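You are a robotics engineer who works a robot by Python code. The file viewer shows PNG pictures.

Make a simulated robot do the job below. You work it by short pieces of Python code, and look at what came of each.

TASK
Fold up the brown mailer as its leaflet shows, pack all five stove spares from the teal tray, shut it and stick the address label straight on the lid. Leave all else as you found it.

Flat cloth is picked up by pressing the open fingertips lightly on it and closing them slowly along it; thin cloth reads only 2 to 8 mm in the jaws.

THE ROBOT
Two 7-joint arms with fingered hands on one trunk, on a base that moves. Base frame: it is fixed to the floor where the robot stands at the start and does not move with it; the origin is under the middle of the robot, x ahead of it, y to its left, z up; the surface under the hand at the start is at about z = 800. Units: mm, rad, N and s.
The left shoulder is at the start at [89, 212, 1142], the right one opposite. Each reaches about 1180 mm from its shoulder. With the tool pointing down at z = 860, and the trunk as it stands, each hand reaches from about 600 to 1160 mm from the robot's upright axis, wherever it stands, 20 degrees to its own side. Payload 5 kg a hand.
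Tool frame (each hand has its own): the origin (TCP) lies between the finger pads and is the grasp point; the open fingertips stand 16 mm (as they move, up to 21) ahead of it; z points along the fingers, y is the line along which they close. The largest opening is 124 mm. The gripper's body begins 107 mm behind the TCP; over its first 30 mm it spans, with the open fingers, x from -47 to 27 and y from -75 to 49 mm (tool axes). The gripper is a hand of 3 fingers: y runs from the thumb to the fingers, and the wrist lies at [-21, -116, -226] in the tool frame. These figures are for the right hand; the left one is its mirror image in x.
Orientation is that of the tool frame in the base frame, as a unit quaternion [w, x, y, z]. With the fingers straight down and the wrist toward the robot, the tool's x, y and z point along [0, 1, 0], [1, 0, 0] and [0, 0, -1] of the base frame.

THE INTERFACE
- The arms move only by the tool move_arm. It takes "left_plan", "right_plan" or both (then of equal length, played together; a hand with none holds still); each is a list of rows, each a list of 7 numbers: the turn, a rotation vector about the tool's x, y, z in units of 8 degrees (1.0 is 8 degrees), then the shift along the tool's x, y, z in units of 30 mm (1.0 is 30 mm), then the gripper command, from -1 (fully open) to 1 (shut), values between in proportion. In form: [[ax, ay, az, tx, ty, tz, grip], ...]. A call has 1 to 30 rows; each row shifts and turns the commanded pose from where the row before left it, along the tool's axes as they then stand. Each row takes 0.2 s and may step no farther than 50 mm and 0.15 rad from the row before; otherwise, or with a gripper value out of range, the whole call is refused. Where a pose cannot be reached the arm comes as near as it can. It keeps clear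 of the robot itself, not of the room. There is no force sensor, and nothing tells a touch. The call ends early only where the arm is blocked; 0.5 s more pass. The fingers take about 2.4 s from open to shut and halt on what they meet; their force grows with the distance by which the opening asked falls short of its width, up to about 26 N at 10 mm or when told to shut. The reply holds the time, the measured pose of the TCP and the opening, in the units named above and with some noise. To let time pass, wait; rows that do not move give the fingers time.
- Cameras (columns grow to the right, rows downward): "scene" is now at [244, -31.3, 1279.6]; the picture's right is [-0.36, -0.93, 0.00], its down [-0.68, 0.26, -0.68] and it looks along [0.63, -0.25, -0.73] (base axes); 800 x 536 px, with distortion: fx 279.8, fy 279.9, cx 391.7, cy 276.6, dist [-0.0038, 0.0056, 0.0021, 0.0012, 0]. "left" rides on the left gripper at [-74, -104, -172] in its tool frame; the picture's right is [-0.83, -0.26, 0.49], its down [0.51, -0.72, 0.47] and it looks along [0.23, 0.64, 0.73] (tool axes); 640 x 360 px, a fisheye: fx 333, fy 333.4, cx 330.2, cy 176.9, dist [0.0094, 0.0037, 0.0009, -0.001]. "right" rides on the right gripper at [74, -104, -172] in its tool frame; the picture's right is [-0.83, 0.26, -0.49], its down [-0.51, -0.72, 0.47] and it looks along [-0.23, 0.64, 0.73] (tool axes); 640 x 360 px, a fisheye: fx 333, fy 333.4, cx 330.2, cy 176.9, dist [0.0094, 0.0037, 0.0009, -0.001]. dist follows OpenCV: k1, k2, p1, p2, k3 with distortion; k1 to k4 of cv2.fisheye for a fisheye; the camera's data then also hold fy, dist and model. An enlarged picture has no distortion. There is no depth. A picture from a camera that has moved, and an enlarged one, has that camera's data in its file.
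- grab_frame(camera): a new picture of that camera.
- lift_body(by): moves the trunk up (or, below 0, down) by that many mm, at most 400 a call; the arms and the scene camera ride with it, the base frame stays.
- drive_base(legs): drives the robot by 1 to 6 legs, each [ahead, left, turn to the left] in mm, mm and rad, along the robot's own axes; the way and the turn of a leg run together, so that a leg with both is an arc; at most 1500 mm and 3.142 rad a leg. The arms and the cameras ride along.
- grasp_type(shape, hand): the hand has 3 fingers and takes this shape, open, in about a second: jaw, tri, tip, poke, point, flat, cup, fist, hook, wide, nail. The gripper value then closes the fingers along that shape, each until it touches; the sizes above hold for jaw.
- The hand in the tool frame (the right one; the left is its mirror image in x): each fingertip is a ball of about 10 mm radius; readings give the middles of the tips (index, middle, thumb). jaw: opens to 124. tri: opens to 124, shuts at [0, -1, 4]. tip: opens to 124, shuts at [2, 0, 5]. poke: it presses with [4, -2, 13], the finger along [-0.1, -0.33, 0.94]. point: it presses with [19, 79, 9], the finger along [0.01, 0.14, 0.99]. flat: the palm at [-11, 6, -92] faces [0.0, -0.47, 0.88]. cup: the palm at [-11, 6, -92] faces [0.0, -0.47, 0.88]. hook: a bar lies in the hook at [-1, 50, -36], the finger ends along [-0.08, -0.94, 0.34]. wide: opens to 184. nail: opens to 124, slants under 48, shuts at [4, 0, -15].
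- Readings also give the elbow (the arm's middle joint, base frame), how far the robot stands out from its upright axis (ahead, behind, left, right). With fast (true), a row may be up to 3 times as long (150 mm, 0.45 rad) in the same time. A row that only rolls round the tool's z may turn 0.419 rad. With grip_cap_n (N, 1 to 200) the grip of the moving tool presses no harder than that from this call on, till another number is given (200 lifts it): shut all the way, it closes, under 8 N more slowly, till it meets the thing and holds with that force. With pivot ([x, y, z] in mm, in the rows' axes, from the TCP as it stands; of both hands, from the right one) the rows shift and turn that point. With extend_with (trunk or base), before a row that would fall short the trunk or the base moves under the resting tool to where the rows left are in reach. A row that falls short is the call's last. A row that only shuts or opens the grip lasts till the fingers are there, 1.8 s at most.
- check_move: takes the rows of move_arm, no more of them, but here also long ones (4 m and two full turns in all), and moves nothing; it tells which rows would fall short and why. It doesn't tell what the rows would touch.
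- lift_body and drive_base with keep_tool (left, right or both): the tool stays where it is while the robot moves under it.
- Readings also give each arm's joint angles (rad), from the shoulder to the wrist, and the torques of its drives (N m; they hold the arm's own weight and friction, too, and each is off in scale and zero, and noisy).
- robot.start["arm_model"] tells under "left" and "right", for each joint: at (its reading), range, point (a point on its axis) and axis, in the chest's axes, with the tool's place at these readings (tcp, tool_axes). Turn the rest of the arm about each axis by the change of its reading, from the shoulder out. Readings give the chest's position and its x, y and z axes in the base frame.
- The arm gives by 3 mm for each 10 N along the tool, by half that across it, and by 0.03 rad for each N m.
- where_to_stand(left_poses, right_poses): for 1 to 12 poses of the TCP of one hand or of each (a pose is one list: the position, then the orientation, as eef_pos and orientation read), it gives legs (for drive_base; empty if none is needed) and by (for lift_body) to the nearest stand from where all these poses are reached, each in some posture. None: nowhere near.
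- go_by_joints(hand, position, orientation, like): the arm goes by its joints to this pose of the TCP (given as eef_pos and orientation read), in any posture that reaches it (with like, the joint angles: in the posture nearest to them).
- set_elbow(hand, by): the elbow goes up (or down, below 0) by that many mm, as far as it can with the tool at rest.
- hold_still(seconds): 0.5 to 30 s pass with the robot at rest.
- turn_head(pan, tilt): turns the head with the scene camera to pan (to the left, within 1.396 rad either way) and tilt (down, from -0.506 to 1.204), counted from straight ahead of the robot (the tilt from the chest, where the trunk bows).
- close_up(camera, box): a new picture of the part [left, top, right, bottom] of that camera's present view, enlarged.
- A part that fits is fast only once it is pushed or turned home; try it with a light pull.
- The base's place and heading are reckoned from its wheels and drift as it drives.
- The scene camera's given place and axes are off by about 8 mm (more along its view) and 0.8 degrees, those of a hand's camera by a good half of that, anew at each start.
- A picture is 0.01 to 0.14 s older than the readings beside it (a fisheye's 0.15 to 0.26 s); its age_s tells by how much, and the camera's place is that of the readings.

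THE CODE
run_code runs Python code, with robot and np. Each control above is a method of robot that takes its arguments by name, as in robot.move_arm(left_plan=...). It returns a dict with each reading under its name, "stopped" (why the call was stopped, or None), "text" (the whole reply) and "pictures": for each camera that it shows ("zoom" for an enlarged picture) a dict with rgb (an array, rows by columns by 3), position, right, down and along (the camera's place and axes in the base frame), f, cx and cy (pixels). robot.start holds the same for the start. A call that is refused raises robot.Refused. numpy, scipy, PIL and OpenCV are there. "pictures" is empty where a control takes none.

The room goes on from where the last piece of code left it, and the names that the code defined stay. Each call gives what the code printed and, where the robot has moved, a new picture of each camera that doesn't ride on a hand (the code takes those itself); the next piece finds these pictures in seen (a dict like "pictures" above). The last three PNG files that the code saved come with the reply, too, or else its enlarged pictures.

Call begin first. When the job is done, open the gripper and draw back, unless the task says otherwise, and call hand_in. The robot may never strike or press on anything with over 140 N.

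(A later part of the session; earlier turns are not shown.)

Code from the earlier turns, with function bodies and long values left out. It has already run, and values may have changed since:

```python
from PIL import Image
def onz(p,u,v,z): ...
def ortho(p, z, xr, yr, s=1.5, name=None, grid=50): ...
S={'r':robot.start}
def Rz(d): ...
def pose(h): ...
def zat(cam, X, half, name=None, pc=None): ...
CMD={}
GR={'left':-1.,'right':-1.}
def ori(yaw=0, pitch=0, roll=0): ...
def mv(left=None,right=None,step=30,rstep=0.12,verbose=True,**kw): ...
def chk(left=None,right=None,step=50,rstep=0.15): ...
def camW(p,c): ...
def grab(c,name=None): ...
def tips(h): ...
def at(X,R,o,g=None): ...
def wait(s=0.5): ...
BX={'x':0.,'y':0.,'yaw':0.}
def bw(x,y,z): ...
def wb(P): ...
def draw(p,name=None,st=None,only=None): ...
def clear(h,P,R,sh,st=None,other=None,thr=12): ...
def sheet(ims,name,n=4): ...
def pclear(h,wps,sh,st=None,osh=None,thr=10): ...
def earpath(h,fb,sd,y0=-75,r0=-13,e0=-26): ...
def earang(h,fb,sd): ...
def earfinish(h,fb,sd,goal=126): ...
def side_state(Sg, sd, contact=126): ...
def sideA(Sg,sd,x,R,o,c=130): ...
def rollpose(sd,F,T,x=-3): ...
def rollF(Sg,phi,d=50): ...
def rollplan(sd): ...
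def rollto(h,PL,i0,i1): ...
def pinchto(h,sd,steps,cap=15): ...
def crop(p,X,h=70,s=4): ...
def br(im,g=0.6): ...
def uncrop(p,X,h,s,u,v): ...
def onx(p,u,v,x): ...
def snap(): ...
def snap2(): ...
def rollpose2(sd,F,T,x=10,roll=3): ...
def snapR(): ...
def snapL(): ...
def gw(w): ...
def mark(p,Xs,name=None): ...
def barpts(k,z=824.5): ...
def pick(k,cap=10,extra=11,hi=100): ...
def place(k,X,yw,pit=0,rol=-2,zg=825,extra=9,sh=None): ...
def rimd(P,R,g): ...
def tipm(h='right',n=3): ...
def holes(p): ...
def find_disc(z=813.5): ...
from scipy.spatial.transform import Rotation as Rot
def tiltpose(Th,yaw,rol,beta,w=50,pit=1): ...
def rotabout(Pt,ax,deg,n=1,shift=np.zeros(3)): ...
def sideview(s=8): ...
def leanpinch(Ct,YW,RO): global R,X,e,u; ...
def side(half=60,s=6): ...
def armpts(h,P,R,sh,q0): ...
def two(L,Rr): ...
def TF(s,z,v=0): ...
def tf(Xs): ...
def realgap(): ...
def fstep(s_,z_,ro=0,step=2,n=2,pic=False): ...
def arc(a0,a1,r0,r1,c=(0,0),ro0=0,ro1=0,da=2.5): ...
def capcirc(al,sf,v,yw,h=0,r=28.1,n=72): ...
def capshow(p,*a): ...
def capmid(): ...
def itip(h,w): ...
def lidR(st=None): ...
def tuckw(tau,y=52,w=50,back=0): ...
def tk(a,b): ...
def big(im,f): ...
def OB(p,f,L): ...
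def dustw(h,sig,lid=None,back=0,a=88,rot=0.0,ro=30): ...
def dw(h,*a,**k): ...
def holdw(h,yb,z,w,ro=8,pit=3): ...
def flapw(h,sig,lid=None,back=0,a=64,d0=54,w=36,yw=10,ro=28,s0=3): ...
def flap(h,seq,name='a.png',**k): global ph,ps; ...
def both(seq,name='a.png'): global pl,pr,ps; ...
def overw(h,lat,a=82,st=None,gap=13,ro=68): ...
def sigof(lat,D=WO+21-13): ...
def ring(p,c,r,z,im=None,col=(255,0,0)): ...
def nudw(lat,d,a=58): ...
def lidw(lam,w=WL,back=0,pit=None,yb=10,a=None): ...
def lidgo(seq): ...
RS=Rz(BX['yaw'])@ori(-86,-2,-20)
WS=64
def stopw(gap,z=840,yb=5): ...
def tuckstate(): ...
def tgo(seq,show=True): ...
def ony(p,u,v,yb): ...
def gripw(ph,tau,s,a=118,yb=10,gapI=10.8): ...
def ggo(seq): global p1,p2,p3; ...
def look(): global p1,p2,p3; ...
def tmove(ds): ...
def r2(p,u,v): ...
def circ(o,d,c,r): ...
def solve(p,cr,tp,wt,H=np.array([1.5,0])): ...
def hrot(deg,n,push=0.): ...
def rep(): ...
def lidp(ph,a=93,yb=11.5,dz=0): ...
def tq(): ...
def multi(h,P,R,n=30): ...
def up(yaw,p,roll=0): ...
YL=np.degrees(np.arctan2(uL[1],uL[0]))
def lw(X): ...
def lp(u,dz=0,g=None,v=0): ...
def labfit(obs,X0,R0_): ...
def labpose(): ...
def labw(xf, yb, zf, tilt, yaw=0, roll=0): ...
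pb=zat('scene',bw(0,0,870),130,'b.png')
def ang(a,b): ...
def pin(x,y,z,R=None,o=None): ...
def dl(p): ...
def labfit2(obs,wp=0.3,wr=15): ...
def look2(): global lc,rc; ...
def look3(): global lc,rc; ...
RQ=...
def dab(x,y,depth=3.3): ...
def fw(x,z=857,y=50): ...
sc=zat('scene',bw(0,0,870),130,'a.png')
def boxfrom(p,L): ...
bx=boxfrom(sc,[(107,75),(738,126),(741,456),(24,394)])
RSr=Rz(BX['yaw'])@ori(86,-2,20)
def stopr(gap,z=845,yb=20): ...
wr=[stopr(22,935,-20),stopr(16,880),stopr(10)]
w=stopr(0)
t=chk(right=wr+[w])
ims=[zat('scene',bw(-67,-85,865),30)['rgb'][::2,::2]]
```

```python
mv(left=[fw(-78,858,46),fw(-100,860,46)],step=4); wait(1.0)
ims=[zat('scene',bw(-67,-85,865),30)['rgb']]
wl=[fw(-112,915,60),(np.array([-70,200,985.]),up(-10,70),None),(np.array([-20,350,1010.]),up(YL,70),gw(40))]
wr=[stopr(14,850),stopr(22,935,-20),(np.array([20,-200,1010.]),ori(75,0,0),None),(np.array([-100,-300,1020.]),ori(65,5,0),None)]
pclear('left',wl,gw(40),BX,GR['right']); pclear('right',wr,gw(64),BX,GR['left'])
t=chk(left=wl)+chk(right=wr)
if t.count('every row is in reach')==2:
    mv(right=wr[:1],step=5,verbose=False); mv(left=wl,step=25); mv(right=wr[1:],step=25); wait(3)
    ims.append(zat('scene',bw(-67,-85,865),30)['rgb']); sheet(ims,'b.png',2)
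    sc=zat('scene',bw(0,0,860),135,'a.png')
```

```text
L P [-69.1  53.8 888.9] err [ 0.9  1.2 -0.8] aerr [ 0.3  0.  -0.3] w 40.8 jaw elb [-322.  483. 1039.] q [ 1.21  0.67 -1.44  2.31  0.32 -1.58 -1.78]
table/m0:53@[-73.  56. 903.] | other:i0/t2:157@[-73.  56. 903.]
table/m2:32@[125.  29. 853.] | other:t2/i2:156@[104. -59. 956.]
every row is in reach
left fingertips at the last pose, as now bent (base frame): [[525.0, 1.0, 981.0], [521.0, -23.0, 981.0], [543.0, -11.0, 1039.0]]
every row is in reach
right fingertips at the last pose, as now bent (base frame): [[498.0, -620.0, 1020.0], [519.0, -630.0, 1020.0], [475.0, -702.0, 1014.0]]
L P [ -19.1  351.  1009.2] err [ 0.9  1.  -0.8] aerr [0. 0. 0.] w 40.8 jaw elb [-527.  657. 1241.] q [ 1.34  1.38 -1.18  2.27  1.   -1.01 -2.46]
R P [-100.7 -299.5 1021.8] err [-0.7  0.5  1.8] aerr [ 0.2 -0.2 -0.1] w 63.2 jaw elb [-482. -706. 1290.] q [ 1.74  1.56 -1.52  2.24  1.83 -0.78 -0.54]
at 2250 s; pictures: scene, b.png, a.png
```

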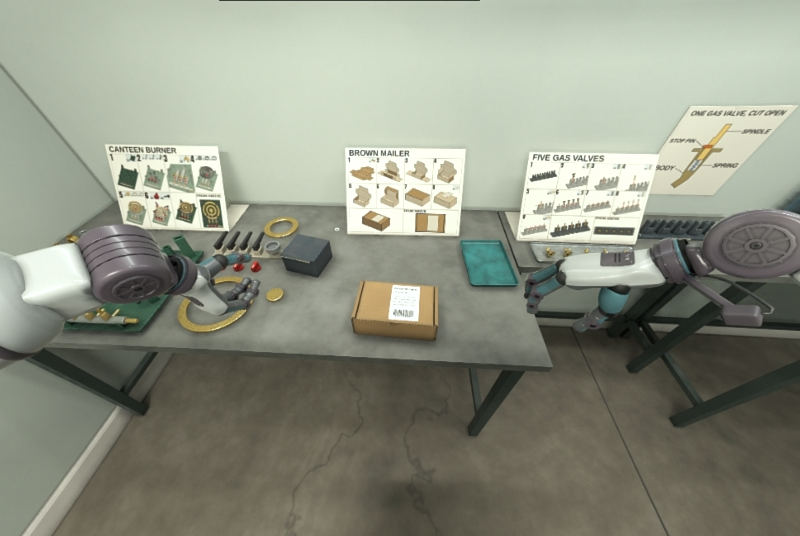

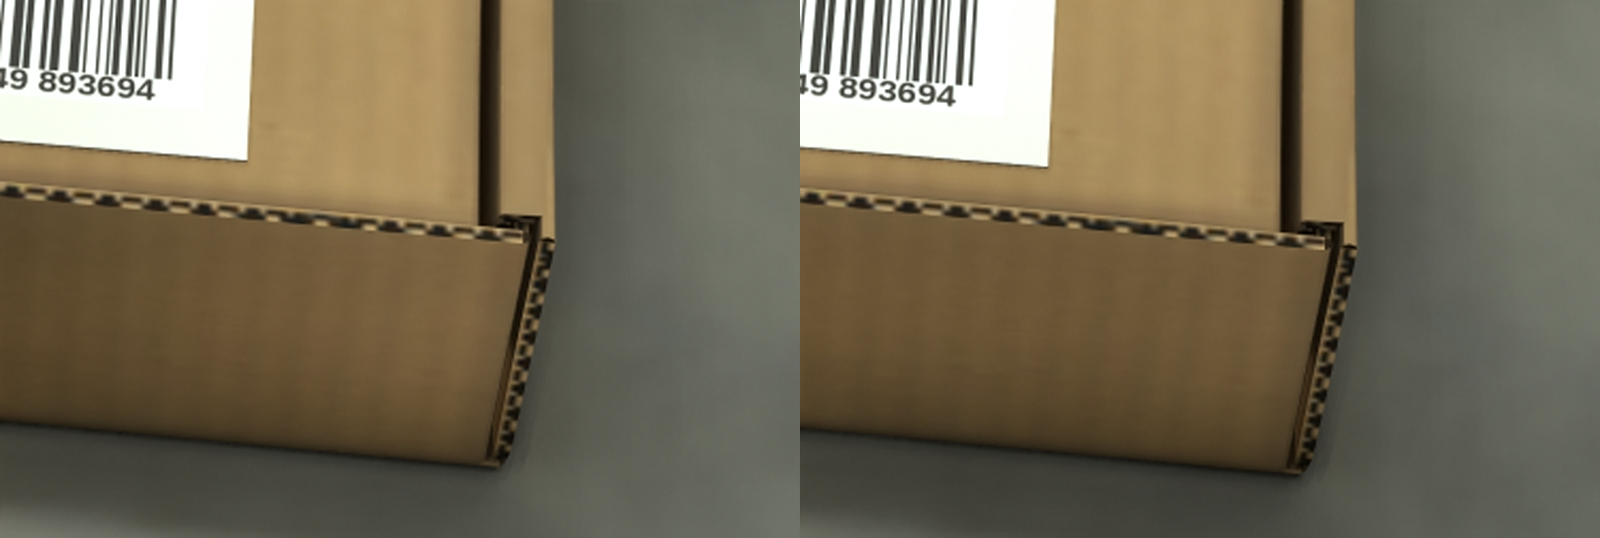

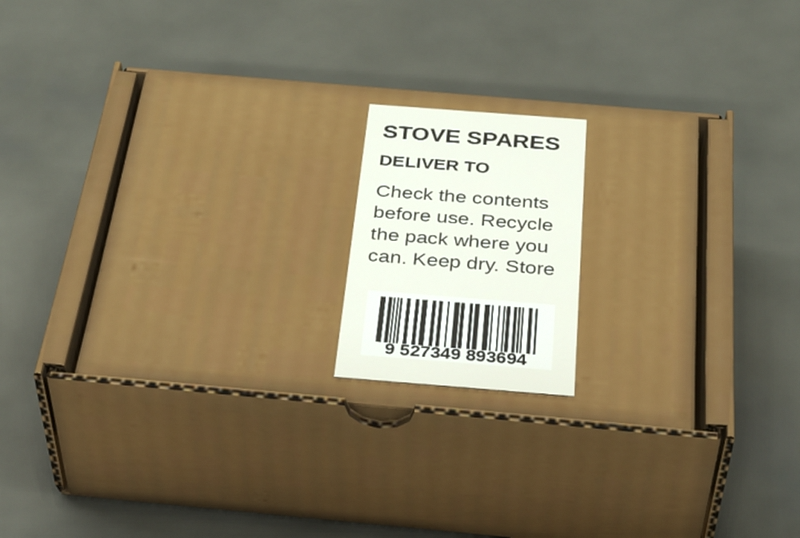

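```python
bx=boxfrom(sc,[(117,63),(731,112),(734,436),(35,371)]); print(bx); BX.update(x=bx[0],y=bx[1],yaw=bx[2])
C=[onz(sc,u,v,z) for (u,v),z in zip([(369,104),(586,120),(575,396),(334,377)],(873,873,870,870))]
print([wb(c).round(1) for c in C],'label yaw - box yaw',round((ang(C[3],C[0])+ang(C[2],C[1]))/2-bx[2],2),round((ang(C[1],C[0])+ang(C[2],C[3]))/2-90-bx[2],2))
print('wall',[wb(onz(sc,*uv,869.5)).round(1) for uv in [(50,375),(718,435)]])
wl=[(np.array([-70,370,1040.]),up(YL,70),-1.0)]; wr=[(np.array([-100,-320,1040.]),ori(65,5,0),-1.0)]
t=chk(left=wl,right=wr)
if 'every row is in reach' in t: mv(left=wl,right=wr,step=8)
wait(20)
print(S['r']['left_gripper_width'],S['r']['right_gripper_width'])
s2=zat('scene',bw(0,0,860),135); sheet([sc['rgb'],s2['rgb']],'a.png',2)
p0=camW(robot.start['pictures']['scene'],'scene'); p9=grab('scene')
o0=ortho(p0,805,(-130,480),(-420,900),1.0); o9=ortho(p9,805,(-130,480),(-420,900),1.0)
sheet([o0,o9],'b.png',1)
```

```text
(np.float64(29.226667843892272), np.float64(12.970217424164957), np.float64(-2.162886450207239))
[array([ 56.6,  17.2, 873. ]), array([ 57.4, -58.7, 873. ]), array([-56.7, -60.5, 870. ]), array([-57.8,  15.7, 870. ])] label yaw - box yaw 0.82 0.72
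wall [array([-66.6, 105.4, 869.5]), array([ -66. , -105.2,  869.5])]
every row is in reach
left fingertips at the last pose, as now bent (base frame): [[474.0, 17.0, 1011.0], [470.0, -6.0, 1011.0], [492.0, 5.0, 1069.0]]
right fingertips at the last pose, as now bent (base frame): [[498.0, -641.0, 1040.0], [520.0, -650.0, 1040.0], [476.0, -722.0, 1034.0]]
L P [ -67.3  369.6 1040. ] err [ 2.7 -0.4  0. ] aerr [ 0.  -0.1  0.2] w 120.4 jaw elb [-582.  668. 1280.] q [ 1.34  1.53 -1.15  2.38  1.08 -0.98 -2.48]
R P [-101.8 -320.3 1041.7] err [-1.8 -0.3  1.7] aerr [ 0.3 -0.1 -0.1] w 115.6 jaw elb [-498. -709. 1299.] q [ 1.75  1.6  -1.49  2.22  1.9  -0.83 -0.59]
120.4 115.6
at 2276 s; pictures: scene, a.png, b.png
```

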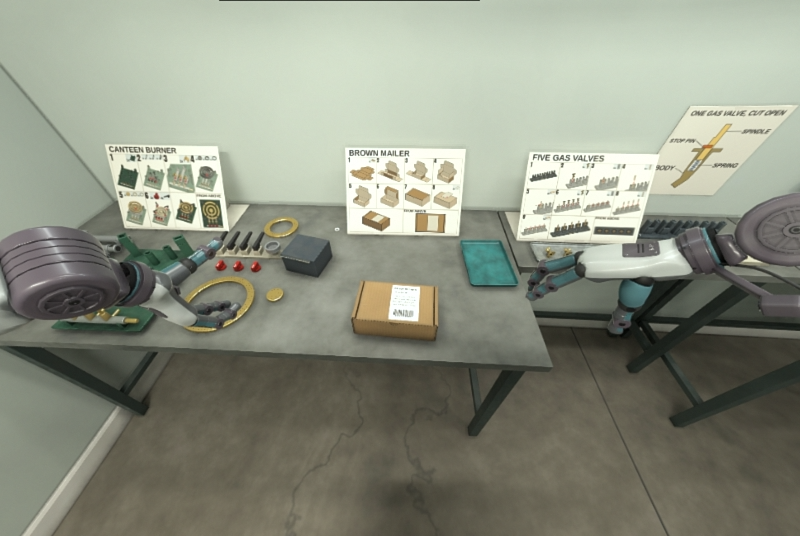

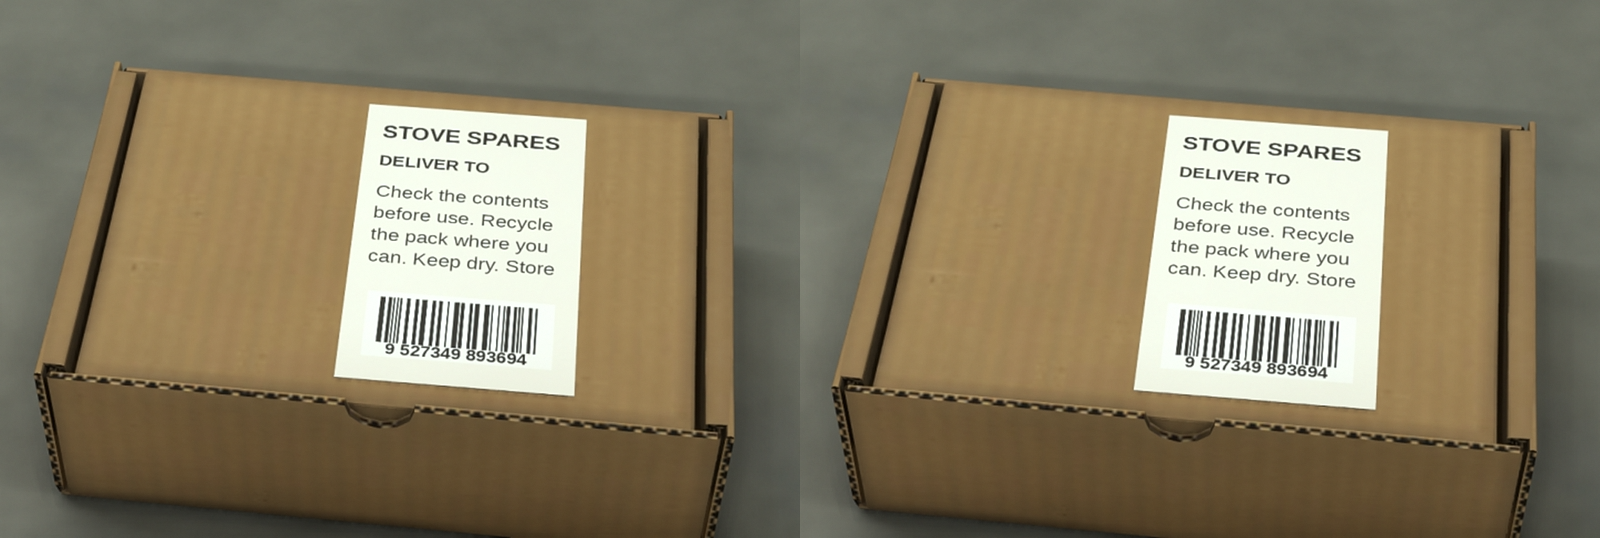

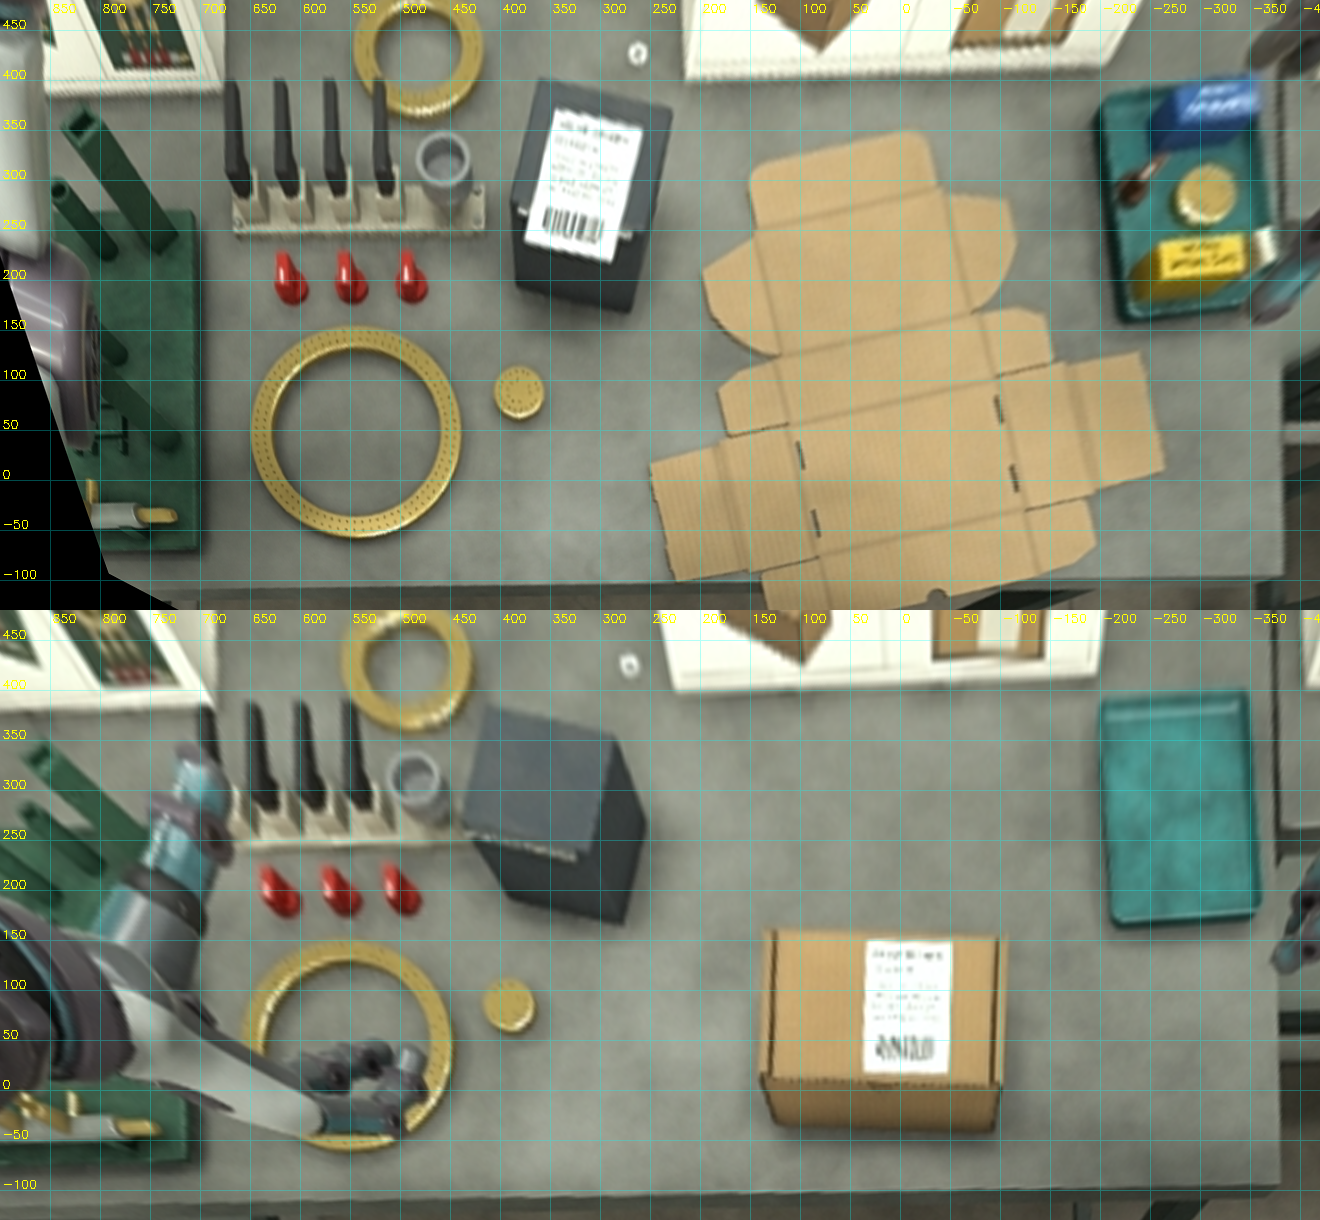

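Request:
hand_in()

```text
Handed in.
```

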